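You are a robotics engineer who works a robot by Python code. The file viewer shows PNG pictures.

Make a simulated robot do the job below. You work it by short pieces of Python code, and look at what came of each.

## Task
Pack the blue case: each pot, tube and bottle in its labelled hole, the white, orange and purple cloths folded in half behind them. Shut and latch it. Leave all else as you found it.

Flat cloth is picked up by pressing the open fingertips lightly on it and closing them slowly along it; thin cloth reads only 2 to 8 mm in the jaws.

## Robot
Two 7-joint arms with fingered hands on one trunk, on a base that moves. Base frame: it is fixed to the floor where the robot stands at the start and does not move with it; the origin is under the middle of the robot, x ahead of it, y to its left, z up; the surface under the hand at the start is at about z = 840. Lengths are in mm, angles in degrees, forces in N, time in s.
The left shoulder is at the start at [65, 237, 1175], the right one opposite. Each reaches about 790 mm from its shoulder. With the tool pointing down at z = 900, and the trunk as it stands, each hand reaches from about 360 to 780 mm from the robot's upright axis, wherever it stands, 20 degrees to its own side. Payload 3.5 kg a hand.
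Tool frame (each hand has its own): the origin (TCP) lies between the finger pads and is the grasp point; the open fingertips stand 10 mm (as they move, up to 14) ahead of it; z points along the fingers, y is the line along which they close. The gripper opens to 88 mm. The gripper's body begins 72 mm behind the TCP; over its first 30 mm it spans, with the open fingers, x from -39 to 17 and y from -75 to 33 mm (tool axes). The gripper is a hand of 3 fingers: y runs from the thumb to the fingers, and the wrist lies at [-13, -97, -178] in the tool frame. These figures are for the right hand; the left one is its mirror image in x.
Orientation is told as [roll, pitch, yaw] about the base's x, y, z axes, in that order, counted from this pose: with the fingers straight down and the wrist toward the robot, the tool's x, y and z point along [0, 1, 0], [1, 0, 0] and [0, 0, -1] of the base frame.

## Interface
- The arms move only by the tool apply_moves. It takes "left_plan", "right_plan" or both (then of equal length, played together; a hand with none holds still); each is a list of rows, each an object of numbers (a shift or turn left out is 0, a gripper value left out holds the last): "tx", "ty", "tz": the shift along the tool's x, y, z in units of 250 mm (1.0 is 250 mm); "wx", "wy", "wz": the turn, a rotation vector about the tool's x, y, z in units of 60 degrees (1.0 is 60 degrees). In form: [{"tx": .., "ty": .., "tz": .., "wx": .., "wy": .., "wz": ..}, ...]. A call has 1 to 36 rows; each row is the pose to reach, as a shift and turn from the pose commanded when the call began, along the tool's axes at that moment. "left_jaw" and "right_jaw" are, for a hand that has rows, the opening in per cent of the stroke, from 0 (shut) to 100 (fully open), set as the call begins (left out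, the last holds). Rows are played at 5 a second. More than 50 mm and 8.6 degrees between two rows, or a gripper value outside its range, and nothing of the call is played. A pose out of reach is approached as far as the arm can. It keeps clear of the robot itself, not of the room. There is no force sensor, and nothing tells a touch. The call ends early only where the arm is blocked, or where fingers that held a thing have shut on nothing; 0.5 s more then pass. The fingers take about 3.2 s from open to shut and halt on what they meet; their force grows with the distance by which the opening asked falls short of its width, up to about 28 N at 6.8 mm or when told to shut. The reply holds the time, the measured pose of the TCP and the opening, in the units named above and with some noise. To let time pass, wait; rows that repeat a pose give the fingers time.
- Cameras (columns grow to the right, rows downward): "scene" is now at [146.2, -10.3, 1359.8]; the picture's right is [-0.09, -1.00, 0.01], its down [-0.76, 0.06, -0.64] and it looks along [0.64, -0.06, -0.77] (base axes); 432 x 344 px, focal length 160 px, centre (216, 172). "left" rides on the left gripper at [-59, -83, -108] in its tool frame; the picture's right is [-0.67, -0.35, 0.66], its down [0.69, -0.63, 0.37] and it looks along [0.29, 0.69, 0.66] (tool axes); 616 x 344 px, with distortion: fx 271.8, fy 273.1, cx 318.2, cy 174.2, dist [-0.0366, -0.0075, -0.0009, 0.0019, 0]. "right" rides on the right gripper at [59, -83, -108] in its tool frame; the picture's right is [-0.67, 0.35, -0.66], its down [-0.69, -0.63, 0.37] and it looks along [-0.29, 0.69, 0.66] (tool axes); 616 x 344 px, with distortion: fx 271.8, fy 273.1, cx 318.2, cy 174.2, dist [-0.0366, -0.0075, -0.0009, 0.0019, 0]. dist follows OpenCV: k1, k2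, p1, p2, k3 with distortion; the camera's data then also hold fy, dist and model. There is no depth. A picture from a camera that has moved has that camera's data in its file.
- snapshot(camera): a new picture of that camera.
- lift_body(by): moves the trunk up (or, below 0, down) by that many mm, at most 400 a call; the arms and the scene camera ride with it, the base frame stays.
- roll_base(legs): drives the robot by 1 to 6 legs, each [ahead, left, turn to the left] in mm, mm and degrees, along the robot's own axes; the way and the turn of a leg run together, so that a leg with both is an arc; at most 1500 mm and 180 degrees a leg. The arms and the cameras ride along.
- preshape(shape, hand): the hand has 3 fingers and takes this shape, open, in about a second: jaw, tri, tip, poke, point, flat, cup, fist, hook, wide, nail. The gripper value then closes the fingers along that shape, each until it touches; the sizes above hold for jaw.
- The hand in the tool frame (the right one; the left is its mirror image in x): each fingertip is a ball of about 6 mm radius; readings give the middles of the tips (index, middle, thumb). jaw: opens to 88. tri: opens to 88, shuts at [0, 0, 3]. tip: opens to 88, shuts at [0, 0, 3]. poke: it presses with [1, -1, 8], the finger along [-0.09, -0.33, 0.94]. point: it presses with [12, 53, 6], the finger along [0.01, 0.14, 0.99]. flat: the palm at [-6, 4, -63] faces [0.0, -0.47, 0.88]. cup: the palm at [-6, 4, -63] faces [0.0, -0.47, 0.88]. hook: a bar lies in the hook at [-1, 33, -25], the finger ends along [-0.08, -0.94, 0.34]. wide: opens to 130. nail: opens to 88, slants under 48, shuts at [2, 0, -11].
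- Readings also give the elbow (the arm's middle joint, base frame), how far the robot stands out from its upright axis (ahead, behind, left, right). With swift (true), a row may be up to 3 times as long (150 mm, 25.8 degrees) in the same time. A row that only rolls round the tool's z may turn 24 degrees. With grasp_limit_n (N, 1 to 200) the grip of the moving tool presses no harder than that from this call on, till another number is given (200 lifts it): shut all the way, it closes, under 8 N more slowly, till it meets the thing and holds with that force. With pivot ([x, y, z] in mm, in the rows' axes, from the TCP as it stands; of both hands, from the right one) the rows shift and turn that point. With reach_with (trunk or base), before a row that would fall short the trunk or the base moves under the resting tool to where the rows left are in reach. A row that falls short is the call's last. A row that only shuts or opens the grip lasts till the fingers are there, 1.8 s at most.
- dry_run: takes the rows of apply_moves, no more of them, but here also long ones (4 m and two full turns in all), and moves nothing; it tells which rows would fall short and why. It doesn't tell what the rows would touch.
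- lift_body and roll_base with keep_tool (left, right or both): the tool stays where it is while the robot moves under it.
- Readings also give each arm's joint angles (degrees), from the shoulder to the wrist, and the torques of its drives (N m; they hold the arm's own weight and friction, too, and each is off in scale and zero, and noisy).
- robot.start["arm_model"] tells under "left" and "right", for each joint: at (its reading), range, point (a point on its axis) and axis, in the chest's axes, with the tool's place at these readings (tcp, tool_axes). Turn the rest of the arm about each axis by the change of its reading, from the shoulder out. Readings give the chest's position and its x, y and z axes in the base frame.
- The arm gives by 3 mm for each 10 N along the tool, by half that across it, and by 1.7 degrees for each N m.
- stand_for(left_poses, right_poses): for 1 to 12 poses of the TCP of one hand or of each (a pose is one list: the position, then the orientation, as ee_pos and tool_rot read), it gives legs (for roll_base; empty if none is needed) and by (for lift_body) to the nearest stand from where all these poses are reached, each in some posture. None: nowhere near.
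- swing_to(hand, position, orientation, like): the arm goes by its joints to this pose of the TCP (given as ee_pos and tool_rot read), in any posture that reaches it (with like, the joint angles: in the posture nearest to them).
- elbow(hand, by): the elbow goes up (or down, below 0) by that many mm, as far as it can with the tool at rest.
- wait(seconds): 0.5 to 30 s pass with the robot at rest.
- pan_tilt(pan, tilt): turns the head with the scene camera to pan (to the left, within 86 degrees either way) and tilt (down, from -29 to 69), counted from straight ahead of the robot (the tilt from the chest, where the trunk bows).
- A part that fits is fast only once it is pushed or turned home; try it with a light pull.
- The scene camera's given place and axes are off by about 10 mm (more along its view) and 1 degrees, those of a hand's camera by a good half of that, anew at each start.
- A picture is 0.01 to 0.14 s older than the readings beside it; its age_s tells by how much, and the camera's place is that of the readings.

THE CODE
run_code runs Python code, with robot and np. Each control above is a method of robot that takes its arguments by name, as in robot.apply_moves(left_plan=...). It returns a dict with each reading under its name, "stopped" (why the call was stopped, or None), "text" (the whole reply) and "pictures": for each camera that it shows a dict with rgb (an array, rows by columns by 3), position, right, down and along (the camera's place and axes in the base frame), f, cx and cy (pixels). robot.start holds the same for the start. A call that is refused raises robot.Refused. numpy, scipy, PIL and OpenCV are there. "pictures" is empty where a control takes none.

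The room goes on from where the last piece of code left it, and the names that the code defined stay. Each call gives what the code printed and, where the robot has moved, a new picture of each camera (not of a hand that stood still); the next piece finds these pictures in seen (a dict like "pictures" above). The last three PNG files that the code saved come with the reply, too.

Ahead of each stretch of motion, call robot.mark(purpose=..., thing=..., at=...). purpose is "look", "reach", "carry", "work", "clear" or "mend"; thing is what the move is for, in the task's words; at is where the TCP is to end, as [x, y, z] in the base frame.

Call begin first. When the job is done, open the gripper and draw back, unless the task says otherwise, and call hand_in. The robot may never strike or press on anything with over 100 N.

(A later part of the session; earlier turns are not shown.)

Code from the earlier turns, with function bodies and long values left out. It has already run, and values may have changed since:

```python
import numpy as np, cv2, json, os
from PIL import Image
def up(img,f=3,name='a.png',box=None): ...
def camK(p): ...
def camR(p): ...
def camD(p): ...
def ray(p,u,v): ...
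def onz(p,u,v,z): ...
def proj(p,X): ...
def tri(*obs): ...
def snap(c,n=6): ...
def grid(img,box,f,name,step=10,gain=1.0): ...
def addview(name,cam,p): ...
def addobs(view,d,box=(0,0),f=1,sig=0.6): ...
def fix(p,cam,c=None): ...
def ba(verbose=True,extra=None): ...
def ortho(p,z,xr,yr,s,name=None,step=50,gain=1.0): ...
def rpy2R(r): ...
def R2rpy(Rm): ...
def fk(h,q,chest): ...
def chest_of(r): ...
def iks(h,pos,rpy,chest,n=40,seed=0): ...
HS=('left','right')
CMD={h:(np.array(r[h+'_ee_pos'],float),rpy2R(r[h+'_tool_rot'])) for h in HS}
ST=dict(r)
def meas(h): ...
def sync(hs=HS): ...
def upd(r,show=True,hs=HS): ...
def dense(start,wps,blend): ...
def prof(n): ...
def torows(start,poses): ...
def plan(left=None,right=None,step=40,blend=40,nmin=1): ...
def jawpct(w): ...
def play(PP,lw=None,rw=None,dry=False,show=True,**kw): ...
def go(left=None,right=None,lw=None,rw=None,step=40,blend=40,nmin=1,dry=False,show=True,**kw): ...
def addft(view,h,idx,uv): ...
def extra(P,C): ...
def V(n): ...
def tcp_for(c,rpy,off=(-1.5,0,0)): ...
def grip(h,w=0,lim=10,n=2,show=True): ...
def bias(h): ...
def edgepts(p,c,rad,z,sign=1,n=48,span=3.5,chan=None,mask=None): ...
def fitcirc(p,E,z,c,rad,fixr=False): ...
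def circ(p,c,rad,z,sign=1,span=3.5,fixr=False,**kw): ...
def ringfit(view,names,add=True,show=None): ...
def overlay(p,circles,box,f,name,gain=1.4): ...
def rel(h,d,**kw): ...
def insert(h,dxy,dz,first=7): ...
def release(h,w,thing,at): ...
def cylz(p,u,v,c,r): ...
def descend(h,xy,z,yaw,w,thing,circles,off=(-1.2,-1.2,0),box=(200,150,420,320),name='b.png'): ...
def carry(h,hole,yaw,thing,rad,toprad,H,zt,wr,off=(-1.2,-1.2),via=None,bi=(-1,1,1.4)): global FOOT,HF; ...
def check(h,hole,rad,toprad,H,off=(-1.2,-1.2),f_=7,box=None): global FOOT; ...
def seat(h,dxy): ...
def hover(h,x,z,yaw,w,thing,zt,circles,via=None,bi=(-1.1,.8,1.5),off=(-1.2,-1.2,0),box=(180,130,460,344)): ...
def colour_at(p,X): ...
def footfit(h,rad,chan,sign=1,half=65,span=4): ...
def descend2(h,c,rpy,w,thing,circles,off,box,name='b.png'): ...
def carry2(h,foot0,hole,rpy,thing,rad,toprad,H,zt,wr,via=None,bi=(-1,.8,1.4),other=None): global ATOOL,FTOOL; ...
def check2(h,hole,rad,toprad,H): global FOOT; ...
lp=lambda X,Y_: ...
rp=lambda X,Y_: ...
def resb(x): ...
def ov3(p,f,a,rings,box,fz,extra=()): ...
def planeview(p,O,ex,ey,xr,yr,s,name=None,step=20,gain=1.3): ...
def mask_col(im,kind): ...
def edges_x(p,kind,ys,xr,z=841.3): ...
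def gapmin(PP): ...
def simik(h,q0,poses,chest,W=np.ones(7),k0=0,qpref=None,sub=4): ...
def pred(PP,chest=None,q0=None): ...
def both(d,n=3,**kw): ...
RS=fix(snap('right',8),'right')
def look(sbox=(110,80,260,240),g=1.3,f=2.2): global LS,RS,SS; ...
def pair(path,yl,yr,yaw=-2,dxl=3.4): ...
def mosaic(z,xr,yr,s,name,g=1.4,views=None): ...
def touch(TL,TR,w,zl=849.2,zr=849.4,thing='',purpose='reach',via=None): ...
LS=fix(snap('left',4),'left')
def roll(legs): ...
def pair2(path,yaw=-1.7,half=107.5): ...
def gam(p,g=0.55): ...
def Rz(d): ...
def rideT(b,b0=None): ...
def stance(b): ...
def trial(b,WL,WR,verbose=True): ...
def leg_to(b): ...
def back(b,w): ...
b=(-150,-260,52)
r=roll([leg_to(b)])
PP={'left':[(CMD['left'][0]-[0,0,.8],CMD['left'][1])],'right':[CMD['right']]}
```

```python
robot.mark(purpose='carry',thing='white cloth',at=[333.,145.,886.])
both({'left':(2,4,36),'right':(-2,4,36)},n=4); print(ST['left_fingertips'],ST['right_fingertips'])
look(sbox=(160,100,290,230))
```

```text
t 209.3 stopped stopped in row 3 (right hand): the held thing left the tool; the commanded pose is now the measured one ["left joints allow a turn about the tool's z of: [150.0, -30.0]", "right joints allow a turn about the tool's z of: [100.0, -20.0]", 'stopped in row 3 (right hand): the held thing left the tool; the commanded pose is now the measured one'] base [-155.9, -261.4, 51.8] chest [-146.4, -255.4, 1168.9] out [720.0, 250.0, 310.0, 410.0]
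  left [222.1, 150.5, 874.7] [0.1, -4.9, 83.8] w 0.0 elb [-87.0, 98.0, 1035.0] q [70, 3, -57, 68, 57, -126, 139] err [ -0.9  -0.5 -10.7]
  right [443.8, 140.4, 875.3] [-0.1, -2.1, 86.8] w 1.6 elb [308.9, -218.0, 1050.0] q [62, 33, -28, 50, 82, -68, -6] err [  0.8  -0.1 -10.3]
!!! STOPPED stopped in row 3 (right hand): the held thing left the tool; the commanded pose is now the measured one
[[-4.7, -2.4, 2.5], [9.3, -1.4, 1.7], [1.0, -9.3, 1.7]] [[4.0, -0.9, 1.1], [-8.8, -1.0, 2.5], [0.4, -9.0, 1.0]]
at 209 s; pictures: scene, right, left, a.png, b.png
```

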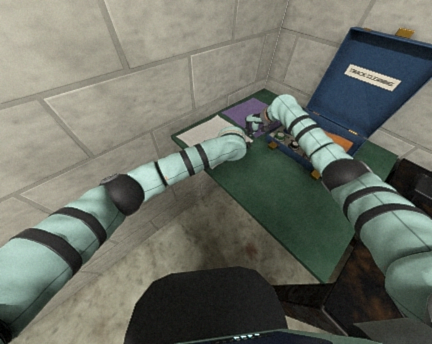

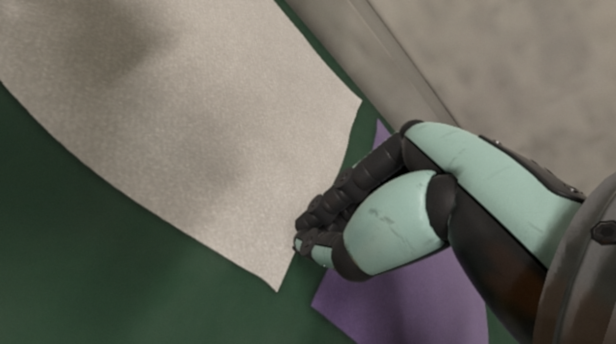

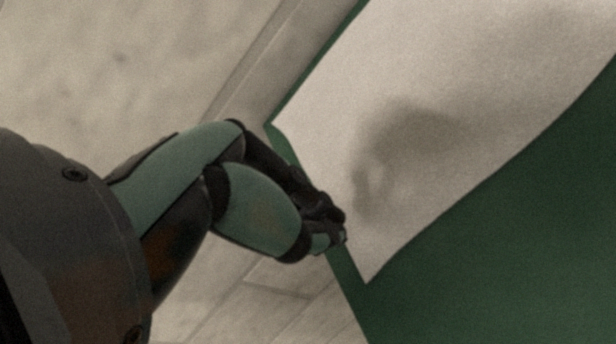

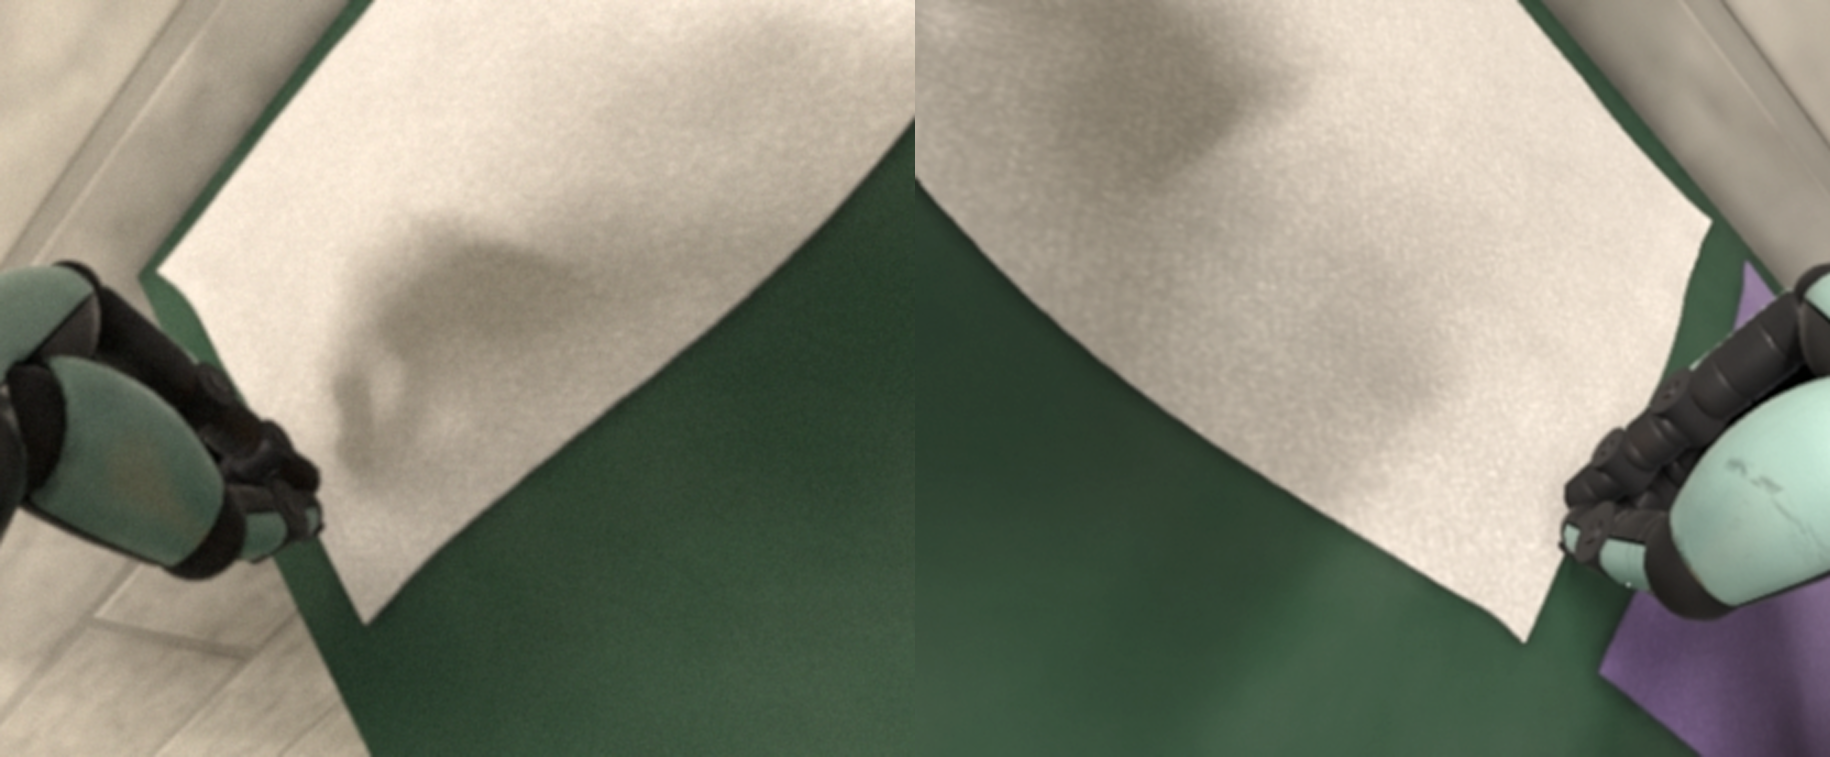

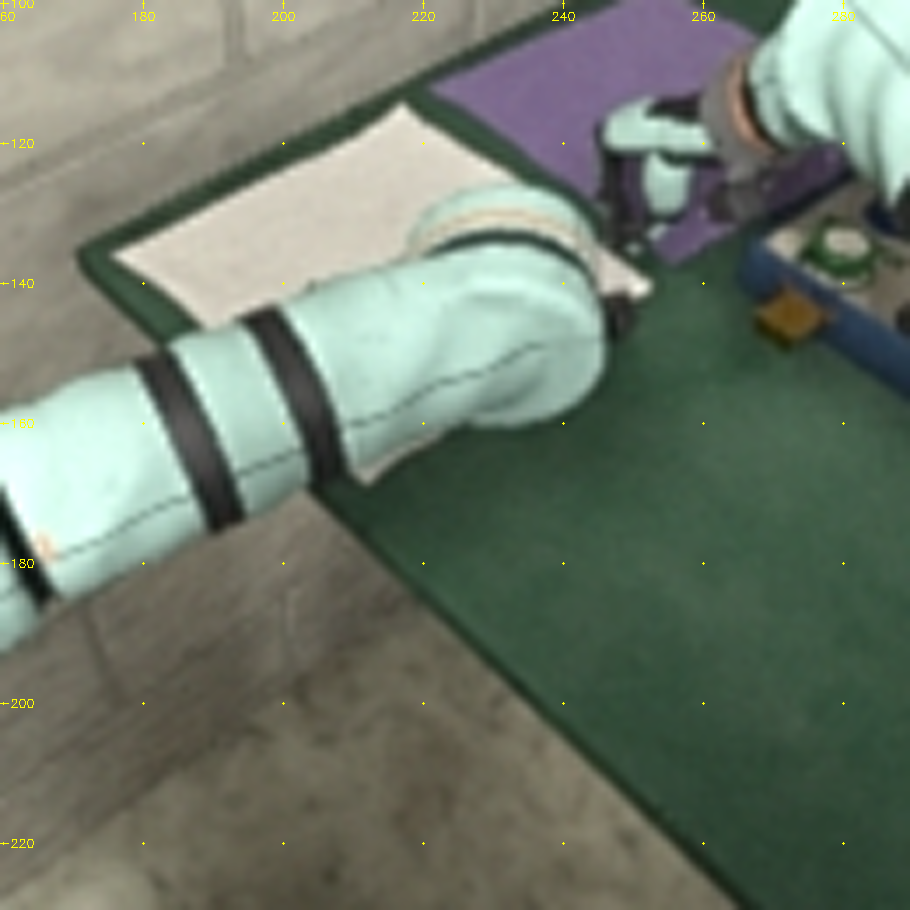

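```python
ortho(LS,841.3,(180,280),(100,200),6,'t1.png',10,1.3); ortho(RS,841.3,(390,490),(90,190),6,'t2.png',10,1.3)
Image.fromarray(np.hstack([np.array(Image.open('t1.png')),np.array(Image.open('t2.png'))])).save('c.png'); os.remove('t1.png'); os.remove('t2.png')
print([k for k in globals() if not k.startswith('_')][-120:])
```

```text
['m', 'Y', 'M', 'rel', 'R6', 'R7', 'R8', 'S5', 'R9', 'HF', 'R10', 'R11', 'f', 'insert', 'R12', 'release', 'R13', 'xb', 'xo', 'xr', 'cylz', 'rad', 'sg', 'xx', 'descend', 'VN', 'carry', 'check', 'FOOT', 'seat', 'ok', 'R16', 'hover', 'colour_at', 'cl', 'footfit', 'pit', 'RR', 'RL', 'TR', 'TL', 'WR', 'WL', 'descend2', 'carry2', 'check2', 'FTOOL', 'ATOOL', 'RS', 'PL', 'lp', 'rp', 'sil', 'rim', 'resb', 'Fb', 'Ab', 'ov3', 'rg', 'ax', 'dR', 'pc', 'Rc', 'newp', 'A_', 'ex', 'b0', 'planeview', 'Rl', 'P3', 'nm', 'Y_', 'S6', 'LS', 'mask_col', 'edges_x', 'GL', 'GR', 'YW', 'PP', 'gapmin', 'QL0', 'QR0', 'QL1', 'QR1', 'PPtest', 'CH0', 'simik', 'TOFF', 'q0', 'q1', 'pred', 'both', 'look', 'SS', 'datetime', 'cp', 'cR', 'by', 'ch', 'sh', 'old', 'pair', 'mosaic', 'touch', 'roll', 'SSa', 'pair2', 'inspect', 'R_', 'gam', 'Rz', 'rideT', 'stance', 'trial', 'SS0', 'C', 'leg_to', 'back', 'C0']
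at 209 s; pictures: c.png
```

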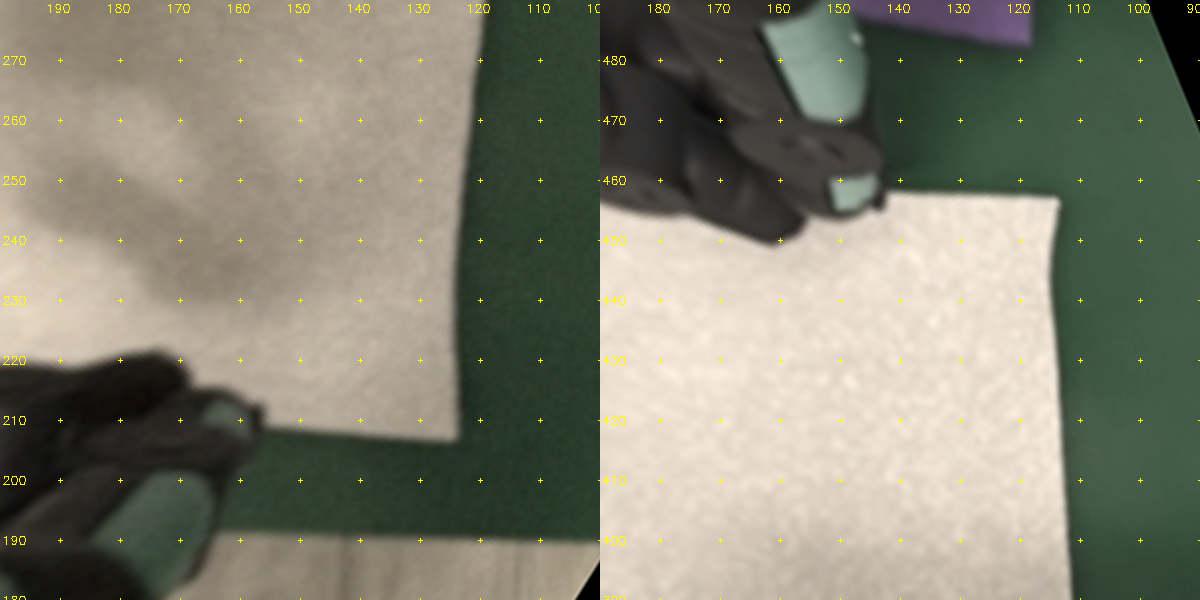

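```python
def tips(hs=HS):
    for h in hs:
        p,Rm=meas(h); print(' tips',h,ST[h+'_fingertips'],[(p+Rm@np.array(t)).round(1).tolist() for t in ST[h+'_fingertips']],'tq',ST[h+'_joint torques'][:4])
def touch2(TL,TR,w,zl,zr,thing,purpose,nmin=7):
    W={h:[[T[0],T[1],z+9,*T[2:]]] for h,T,z in(('left',TL,zl),('right',TR,zr)) if T is not None}
    PP=plan(W.get('left'),W.get('right'),step=32,nmin=nmin)
    for h in PP:
        p,Rm=PP[h][-1]; PP[h]+=[(p-[0,0,5],Rm),(p-[0,0,9],Rm)]
    T=TR if TR is not None else TL
    robot.mark(purpose=purpose,thing=thing,at=[float(T[0]),float(T[1]),850.])
    play(PP,**{h[0]+'w':w for h in PP}); tips(tuple(PP))
touch2([224,155.5,0,-3.0,85],[443,146,0,-0.5,87],38,849.8,849.6,'white cloth','mend')
```

```text
t 211.5 stopped None ["left joints allow a turn about the tool's z of: [140.0, -30.0]", "right joints allow a turn about the tool's z of: [90.0, -10.0]"] base [-155.9, -261.4, 51.8] chest [-147.4, -256.1, 1169.1] out [740.0, 250.0, 310.0, 390.0]
  left [223.8, 155.3, 851.4] [-0.3, -3.2, 84.8] w 37.4 elb [-85.0, 94.0, 1032.0] q [69, 3, -58, 63, 54, -120, 136] err [-0.2 -0.2  1.6]
  right [442.7, 145.8, 851.3] [0.1, -0.6, 86.8] w 37.2 elb [298.0, -200.0, 1051.0] q [64, 29, -28, 41, 82, -66, -12] err [-0.3 -0.2  1.7]
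 tips left [[-5.1, 25.3, 4.1], [8.4, 25.0, 3.0], [-0.4, -26.2, 2.4]] [[231.2, 180.2, 848.7], [217.7, 181.1, 849.8], [221.9, 129.3, 847.5]] tq [13.35, 0.2, 4.14, 2.05]
 tips right [[4.6, 24.9, 2.9], [-9.7, 24.0, 3.2], [-1.1, -24.5, 3.1]] [[439.5, 170.9, 848.7], [453.7, 169.3, 848.3], [442.4, 121.3, 847.9]] tq [14.71, 4.29, 2.68, 2.66]
at 211 s; pictures: scene, right, left
```

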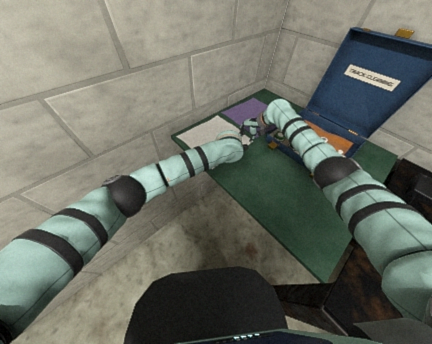

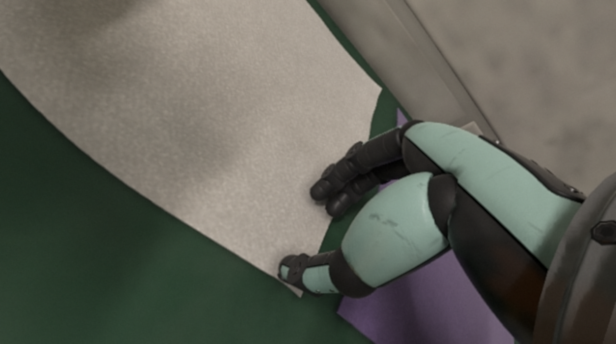

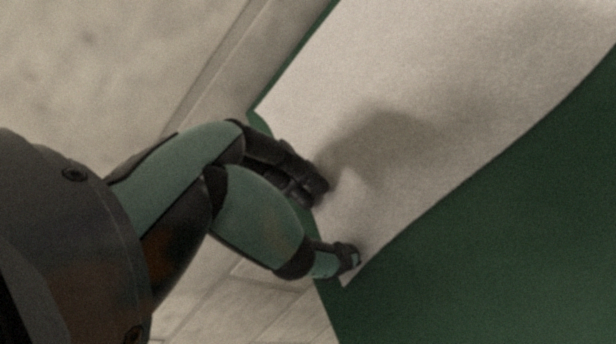

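```python
def zoomtips(name='a.png',g=1.5):
    global RS,LS
    RS=fix(snap('right',4),'right'); LS=fix(snap('left',5),'left')
    z=lambda im:cv2.resize(np.clip(im*g,0,255).astype(np.uint8),None,fx=4.5,fy=4.5,interpolation=cv2.INTER_CUBIC)
    Image.fromarray(np.hstack([z(LS['rgb'][140:310,270:460]),z(RS['rgb'][140:310,170:360])])).save(name)
robot.mark(purpose='work',thing='white cloth',at=[333.,150.,850.])
play({h:[CMD[h]] for h in HS},lw=15,rw=15,grasp_limit_n=7); tips(); zoomtips()
```

```text
t 213.2 stopped None ["left joints allow a turn about the tool's z of: [140.0, -30.0]", "right joints allow a turn about the tool's z of: [90.0, -10.0]"] base [-155.9, -261.4, 51.8] chest [-146.7, -255.5, 1168.9] out [740.0, 250.0, 310.0, 390.0]
  left [224.0, 155.9, 850.2] [-0.2, -3.2, 84.9] w 14.0 elb [-86.0, 94.0, 1032.0] q [69, 3, -58, 63, 54, -120, 136] err [0.  0.4 0.4]
  right [442.8, 146.3, 850.4] [0.1, -0.6, 86.8] w 14.8 elb [299.0, -200.0, 1051.0] q [63, 29, -28, 42, 82, -66, -11] err [-0.2  0.3  0.8]
 tips left [[-4.4, 5.5, 0.5], [8.9, 10.1, 2.1], [-1.2, -7.8, 1.0]] [[228.9, 161.0, 850.0], [216.0, 166.9, 848.6], [224.5, 148.1, 848.8]] tq [13.34, 0.44, 4.52, 2.51]
 tips right [[5.0, 9.6, 2.5], [-8.6, 13.2, 2.4], [1.1, -7.4, 0.3]] [[438.3, 156.2, 848.0], [452.1, 159.0, 848.1], [441.3, 139.0, 850.0]] tq [14.74, 5.3, 2.84, 3.35]
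at 213 s; pictures: scene, right, left, a.png
```

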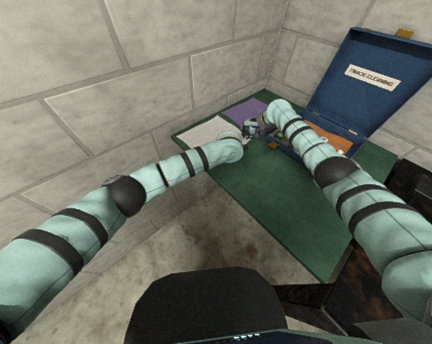

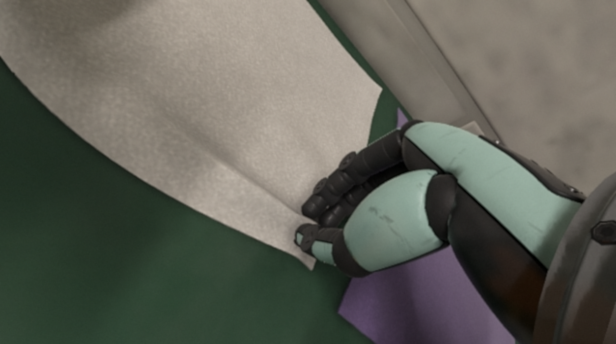

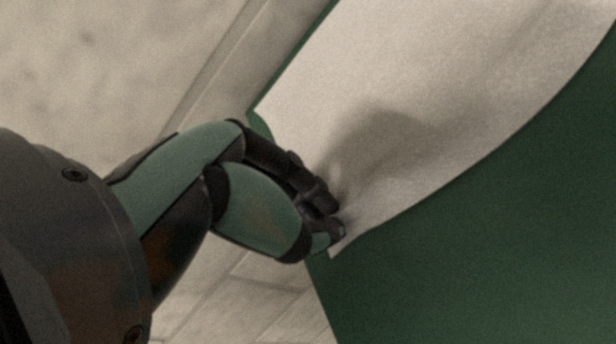

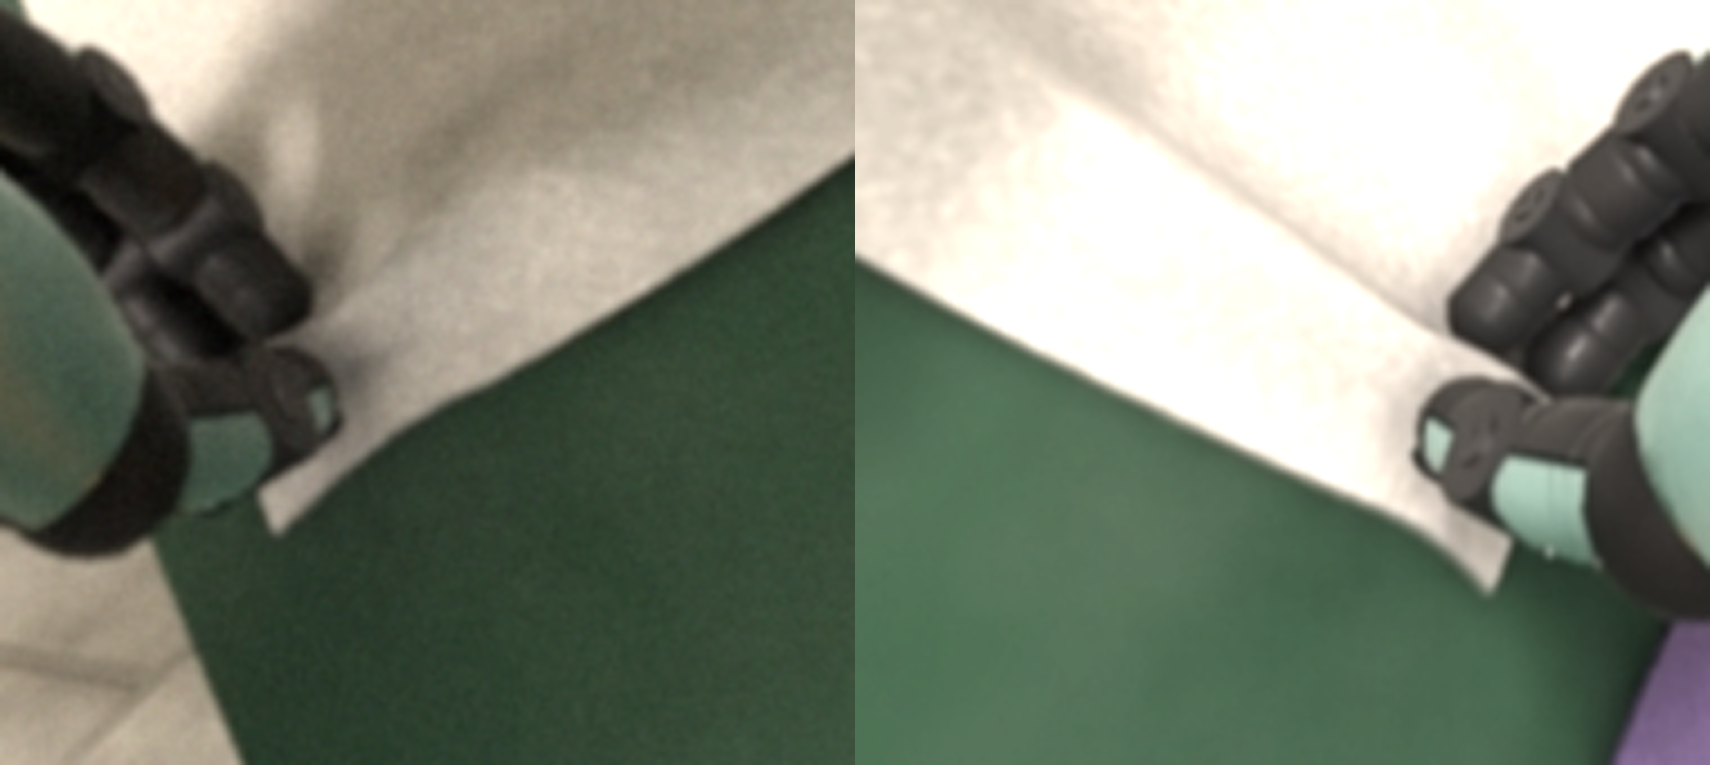

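```python
PP={'left':[(CMD['left'][0]-[0,0,1.2],CMD['left'][1])],'right':[(CMD['right'][0]-[0,0,1.0],rpy2R([0,-2,87]))]}
play(PP,lw=0,rw=0,grasp_limit_n=7); tips(); zoomtips(g=1.2)
```

```text
t 214.0 stopped None ["left joints allow a turn about the tool's z of: [140.0, -30.0]", "right joints allow a turn about the tool's z of: [90.0, -10.0]"] base [-155.9, -261.4, 51.8] chest [-146.9, -256.1, 1169.0] out [740.0, 250.0, 310.0, 390.0]
  left [223.9, 155.1, 850.0] [-0.3, -3.2, 84.9] w 6.4 elb [-86.0, 94.0, 1032.0] q [69, 3, -58, 63, 54, -120, 136] err [-0.1 -0.4  1.4]
  right [442.7, 146.2, 850.1] [0.1, -2.1, 86.8] w 10.0 elb [299.0, -205.0, 1047.0] q [62, 30, -28, 43, 82, -64, -12] err [-0.3  0.2  1.5]
 tips left [[-5.4, 5.7, 1.8], [8.9, 6.1, 2.0], [-1.2, -7.8, 1.0]] [[229.8, 160.4, 848.5], [215.6, 162.1, 848.3], [224.4, 147.3, 848.6]] tq [12.48, 0.82, 4.59, 1.74]
 tips right [[5.3, 7.0, 2.9], [-9.1, 9.8, 1.5], [0.6, -4.5, 0.1]] [[437.8, 153.6, 847.5], [452.3, 155.5, 848.9], [441.8, 141.7, 849.8]] tq [13.96, 5.51, 2.93, 3.0]
at 214 s; pictures: scene, right, left, a.png
```

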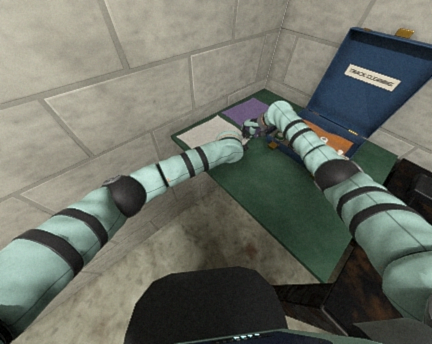

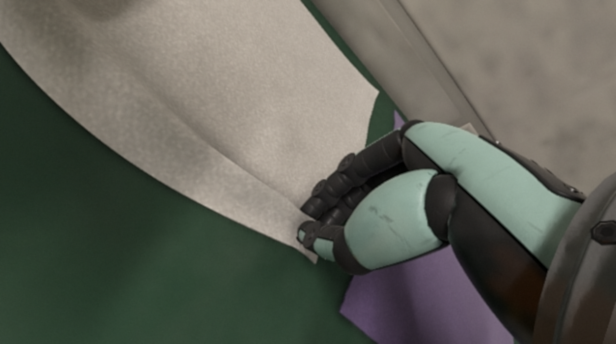

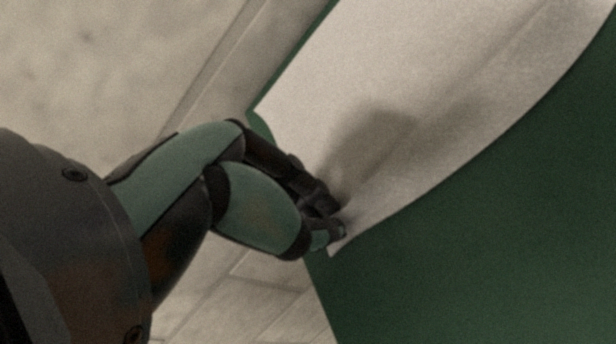

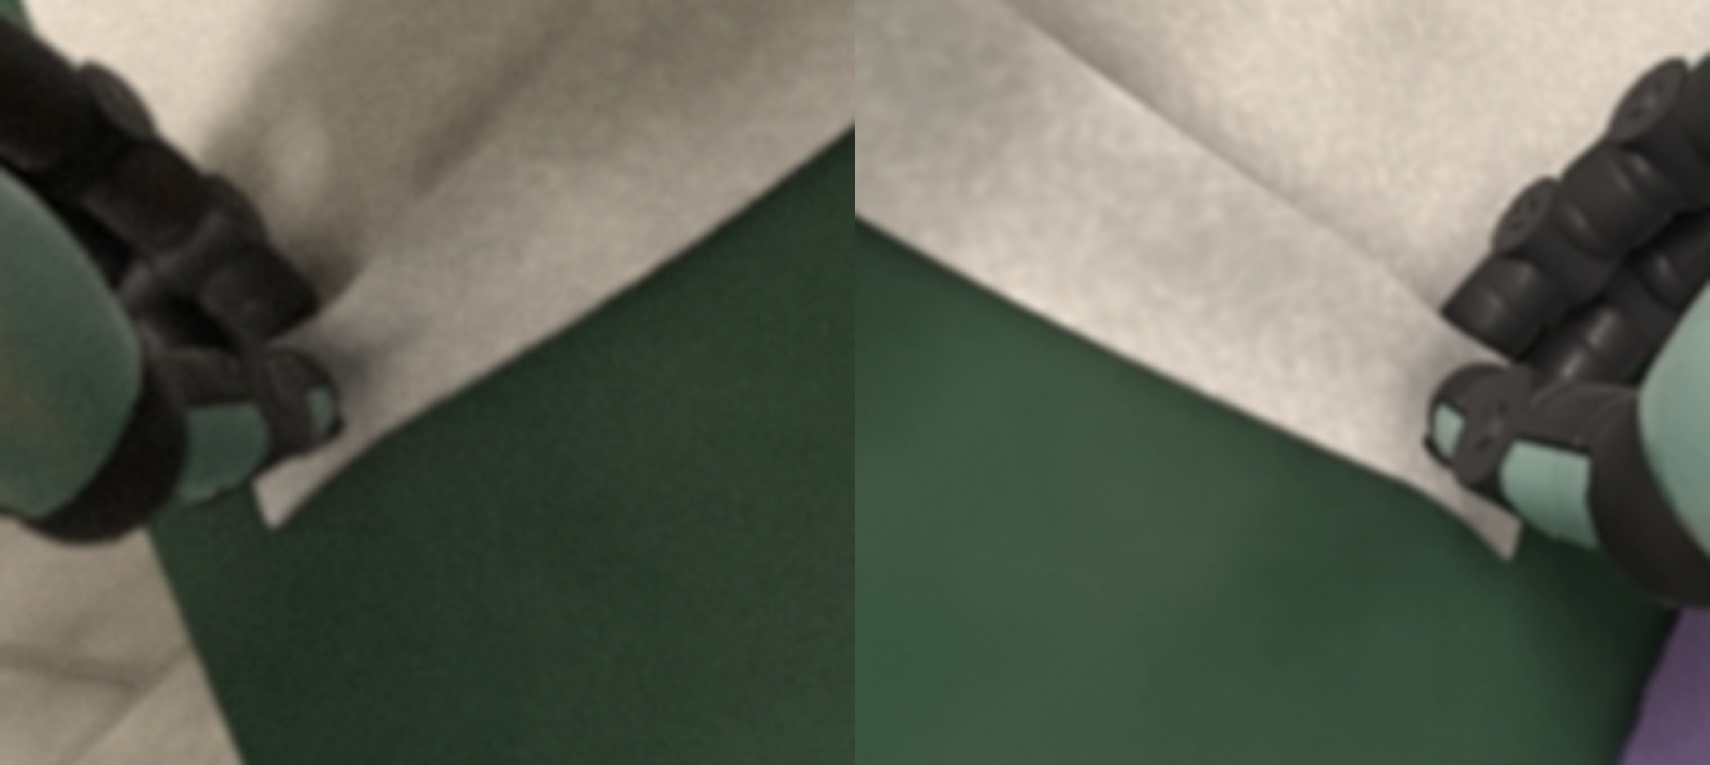

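```python
robot.mark(purpose='carry',thing='white cloth',at=[333.,155.,886.])
PP={h:[(CMD[h][0]+np.array([s*2*z/37,4*z/37,z]),CMD[h][1]) for z in (0,0,3,8,16,26,37)] for h,s in(('left',1),('right',-1))}
play(PP); tips(); zoomtips(g=1.2)
```

```text
t 216.1 stopped None ["left joints allow a turn about the tool's z of: [150.0, -30.0]", "right joints allow a turn about the tool's z of: [100.0, -20.0]"] base [-155.9, -261.4, 51.8] chest [-146.5, -255.6, 1168.9] out [740.0, 250.0, 310.0, 400.0]
  left [225.9, 159.3, 886.0] [-0.2, -3.2, 84.9] w 5.2 elb [-83.0, 99.0, 1041.0] q [71, 3, -54, 66, 57, -126, 137] err [-0.1 -0.2  0.4]
  right [440.4, 149.7, 885.9] [0.1, -2.0, 86.9] w 9.4 elb [307.0, -209.1, 1057.0] q [64, 32, -28, 48, 82, -69, -6] err [-0.6 -0.3  0.3]
 tips left [[-5.0, 4.1, 1.9], [8.3, 4.0, 1.4], [0.5, -6.9, 1.8]] [[231.3, 163.0, 884.3], [218.0, 164.1, 884.8], [224.8, 152.6, 883.8]] tq [14.12, 0.06, 4.87, 2.37]
 tips right [[5.3, 7.0, 2.9], [-9.3, 8.3, 2.2], [0.0, -4.4, -0.2]] [[435.5, 157.1, 883.3], [450.1, 157.6, 884.0], [440.2, 145.3, 885.9]] tq [16.58, 5.02, 3.58, 3.24]
at 216 s; pictures: scene, right, left, a.png
```

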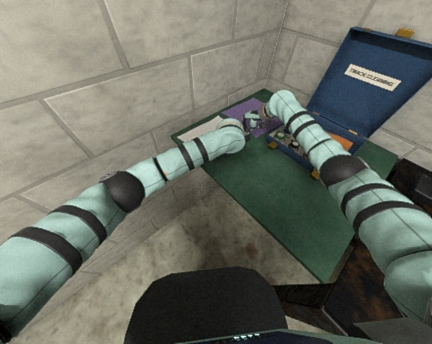

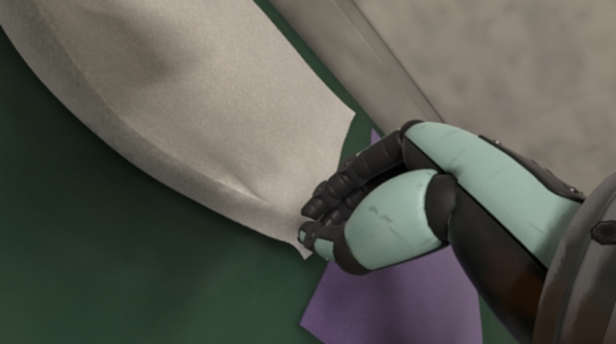

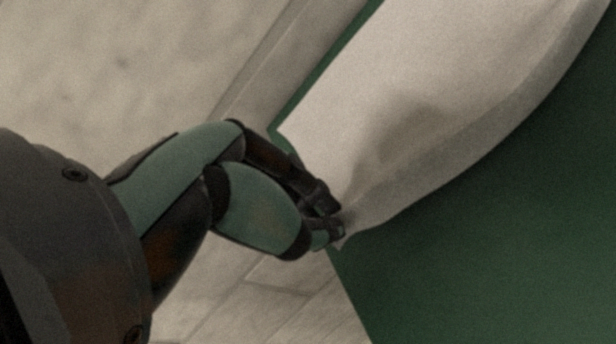

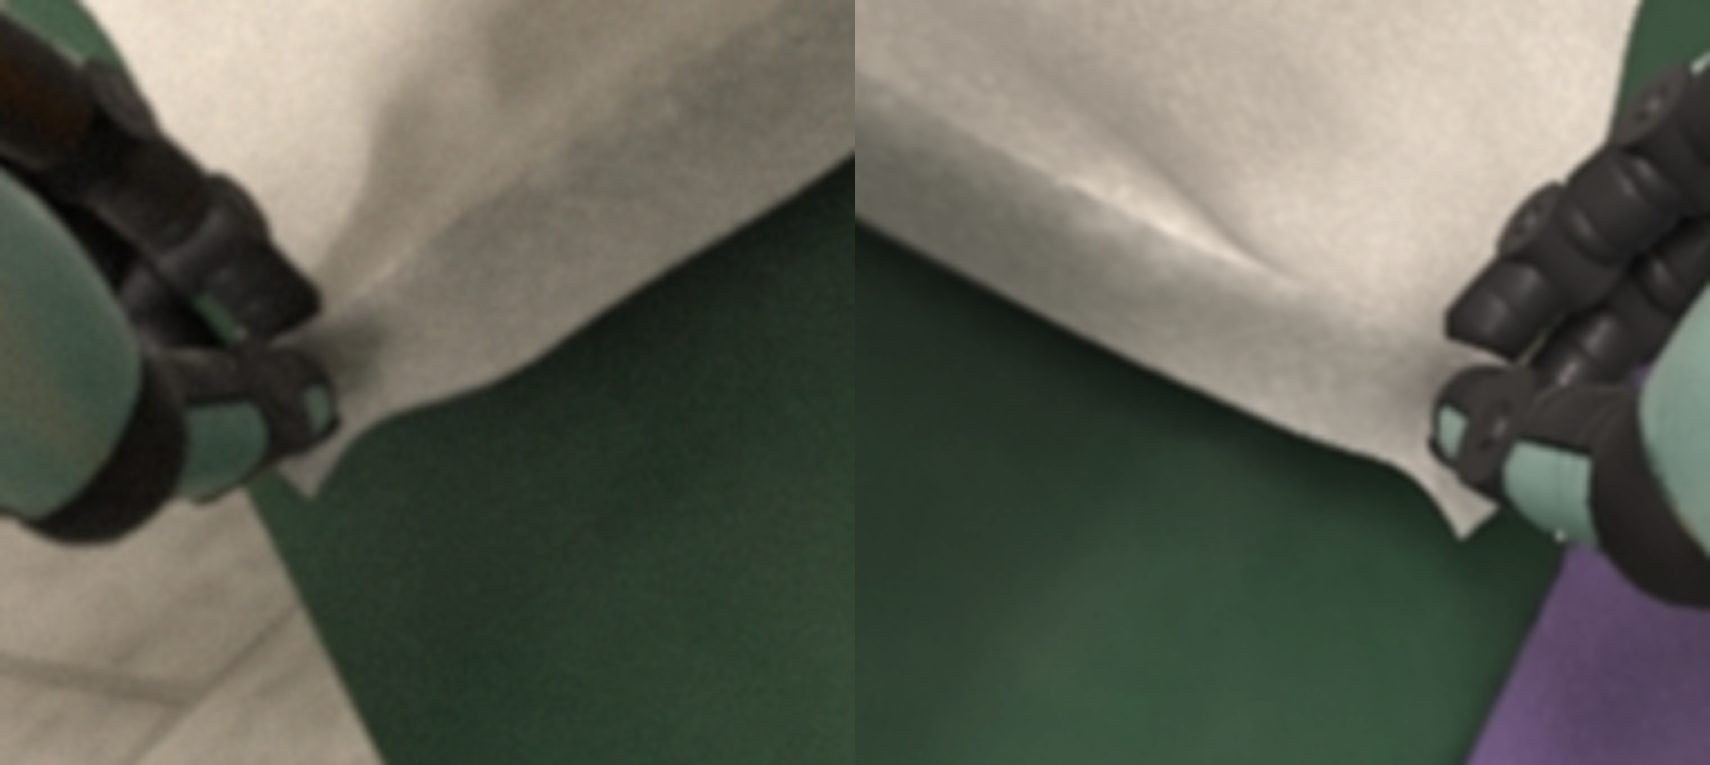

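```python
BL=(-16,-77,0)
L,R_=pair2([(630,1190,-25)]); EL=back(BL,L[0]); ER=back(BL,R_[0]); print(np.round(EL),np.round(ER))
WL=[[212,215,1060,0,-17,76],EL]; WR=[[421,168,1060,0,-17,78],ER]
PP=plan(WL,WR,step=30,blend=60); pred(PP); print(gapmin(PP)); print([round(float(np.linalg.norm(a[0]-b[0]))) for a,b in zip(PP['left'],PP['right'])]); play(PP,dry=True)
```

```text
[ 163.  313. 1190.   -0.  -25.   50.] [ 328.  175. 1190.   -0.  -25.   50.]
 pred left elbow ymax 223 ymin 101 zmin 1044 end [-199.  223. 1164.] [  83.   40.  -37.   92.   64. -102.   82.] maxerr 0.0
 pred right elbow ymax -176 ymin -235 zmin 1058 end [ 314. -176. 1143.] [  80.   34.  -31.   93.   61. -111.   84.] maxerr 0.0
[52. 52. 52. 52. 52. 51. 50. 48. 47. 45. 45. 46. 48. 49.]
[215, 215, 214, 214, 214, 214, 212, 211, 210, 209, 210, 212, 214, 215]
['every row is in reach']
at 216 s; pictures: scene
```

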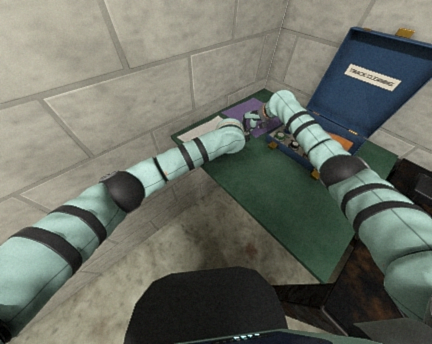

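```python
robot.mark(purpose='carry',thing='white cloth',at=[245.,244.,1190.])
play(PP); tips()
c=np.array([103,-313.]); print('elbow sweep y',c[1]+np.linalg.norm(np.array(ST['left_elbow'][:2])-c))
look(sbox=(130,40,310,220))
```

```text
t 220.1 stopped None ["left joints allow a turn about the tool's z of: [110.0, -60.0]", "right joints allow a turn about the tool's z of: [90.0, -120.0]"] base [-155.9, -261.4, 51.8] chest [-147.3, -254.4, 1168.3] out [680.0, 250.0, 410.0, 380.0]
  left [162.8, 313.8, 1189.5] [-0.3, -25.2, 50.2] w 5.2 elb [-201.0, 222.0, 1166.1] q [83, 41, -38, 92, 64, -102, 82] err [-0.6  0.3 -0.5]
  right [327.6, 175.6, 1190.2] [-0.1, -24.9, 50.4] w 9.4 elb [312.0, -175.0, 1140.0] q [80, 34, -30, 93, 60, -112, 83] err [-0.8  0.1  0.2]
 tips left [[-5.0, 4.1, 1.9], [8.3, 4.0, 1.4], [0.5, -6.9, 1.8]] [[169.5, 314.1, 1189.6], [159.1, 322.4, 1189.9], [158.9, 309.9, 1184.9]] tq [14.95, 3.71, 6.17, 0.87]
 tips right [[5.3, 7.0, 2.9], [-9.3, 8.3, 2.2], [0.0, -4.4, -0.2]] [[328.3, 184.8, 1190.5], [340.2, 176.2, 1191.7], [325.0, 172.5, 1188.5]] tq [14.71, 4.11, 4.78, 1.44]
elbow sweep y 302.33811843571016
at 221 s; pictures: scene, right, left, a.png, b.png
```

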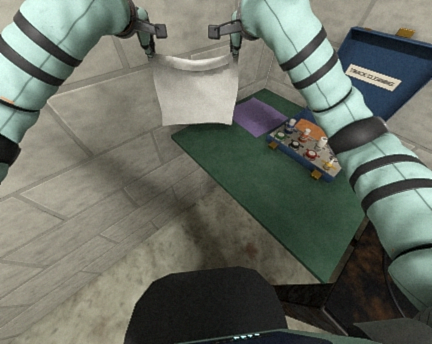

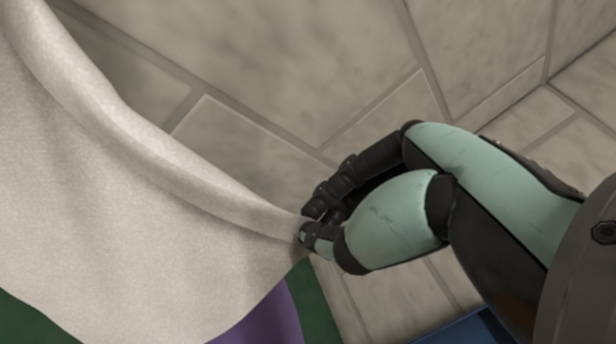

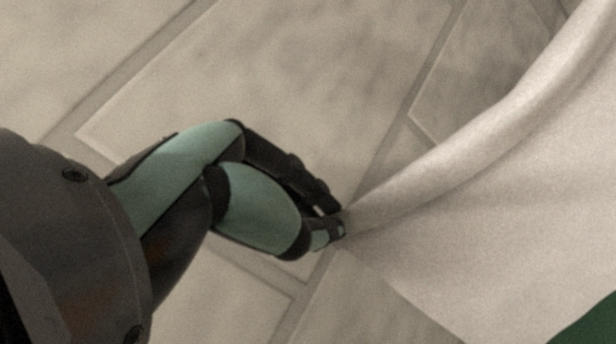

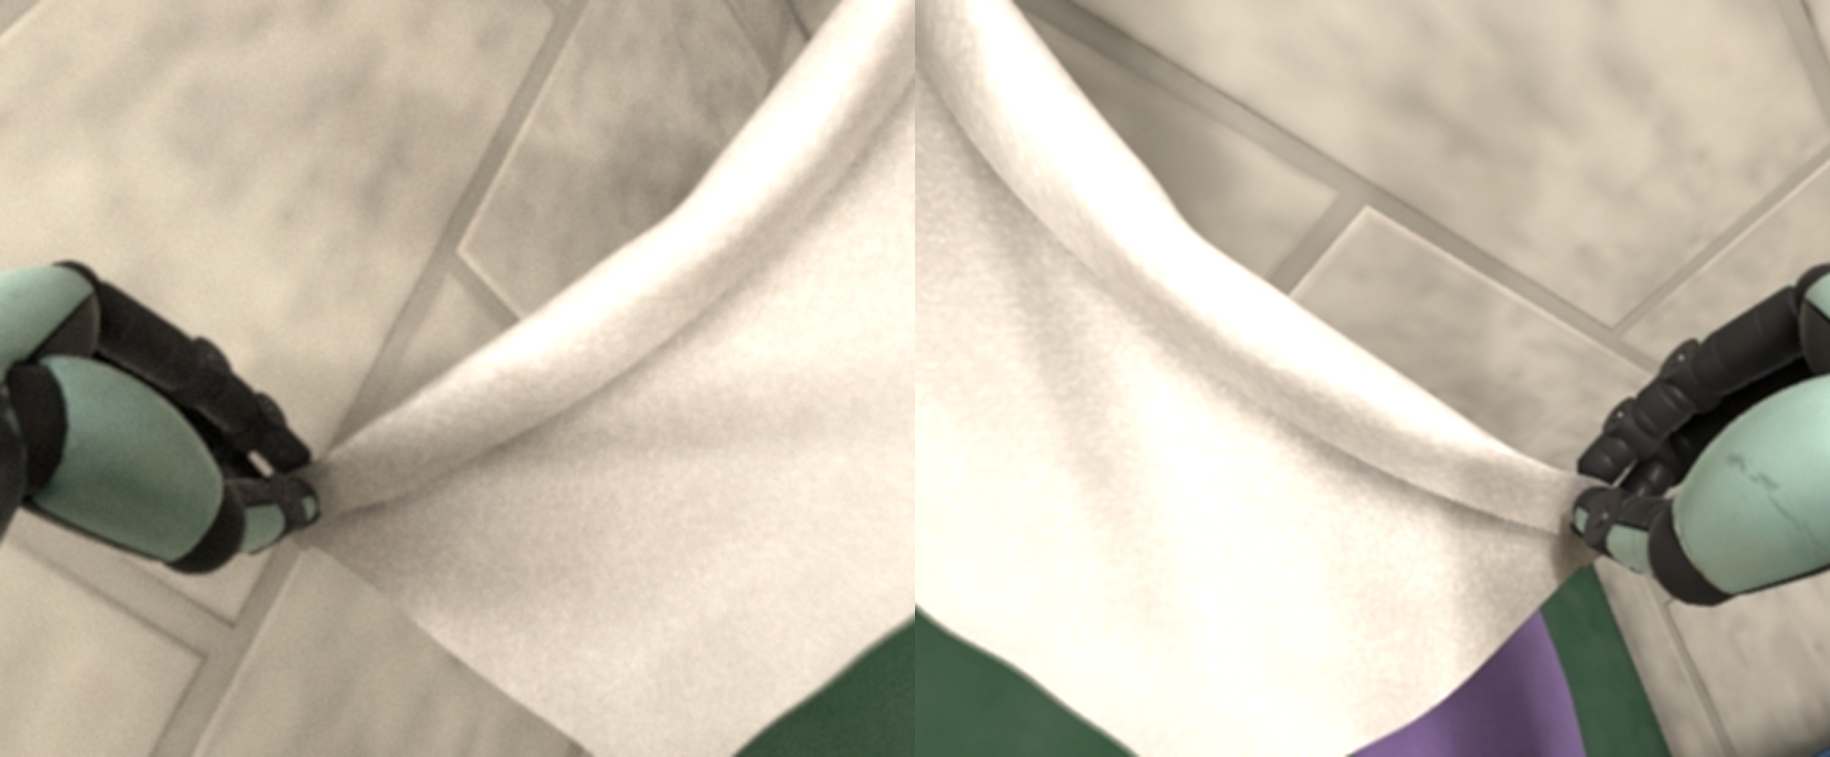

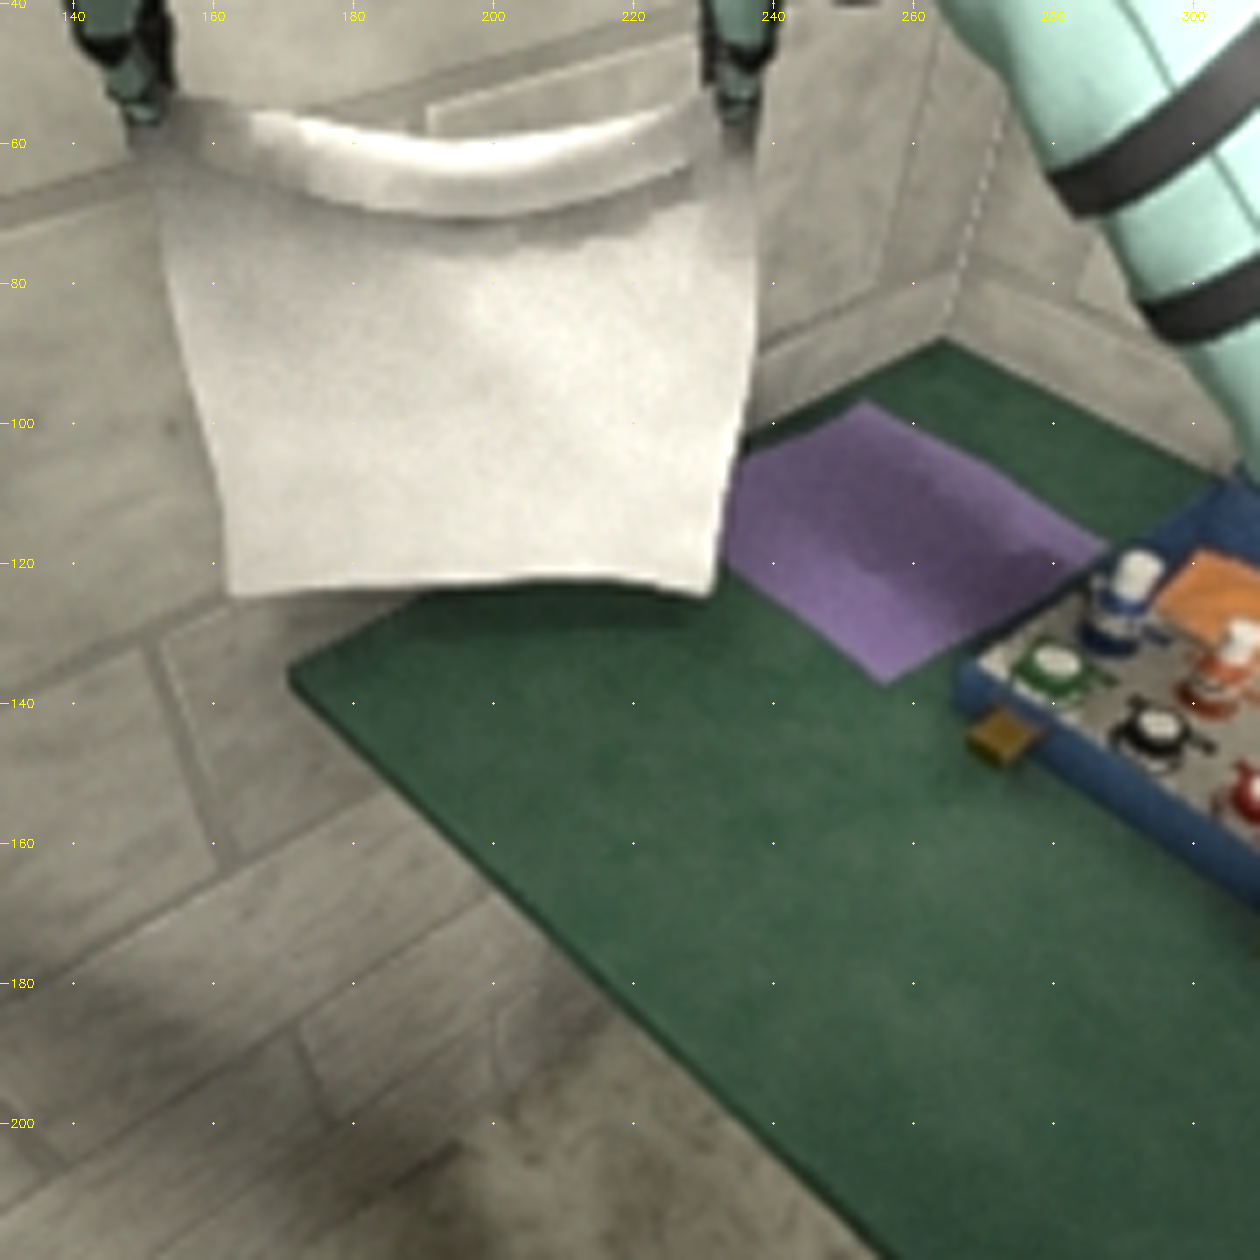

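```python
robot.mark(purpose='carry',thing='white cloth',at=[630.,-80.,1190.])
r=roll([leg_to((-18,-77,0))]); tips()
look(sbox=(120,30,280,190))
```

```text
t 223.7 stopped None [] base [-13.2, -77.7, -0.6] chest [-5.0, -78.6, 1168.4] out [670.0, 260.0, 410.0, 380.0]
  left [633.5, 26.1, 1190.4] [-0.3, -25.3, -1.8] w 5.2 elb [339.0, 257.0, 1166.0] q [83, 41, -38, 93, 64, -102, 82] err [0. 0. 0.]
  right [625.5, -188.6, 1190.7] [-0.1, -25.0, -1.7] w 9.4 elb [341.0, -392.0, 1140.0] q [80, 34, -30, 93, 60, -112, 83] err [0. 0. 0.]
 tips left [[-5.0, 4.1, 1.9], [8.3, 4.0, 1.4], [0.5, -6.9, 1.8]] [[637.8, 21.0, 1190.5], [638.0, 34.3, 1190.8], [628.1, 26.8, 1185.8]] tq [14.22, 3.86, 5.69, 0.77]
 tips right [[5.3, 7.0, 2.9], [-9.3, 8.3, 2.2], [0.0, -4.4, -0.2]] [[633.2, -183.5, 1191.0], [633.7, -198.2, 1192.2], [621.4, -188.5, 1189.0]] tq [15.28, 3.36, 4.67, 1.08]
at 224 s; pictures: scene, right, left, a.png, b.png
```

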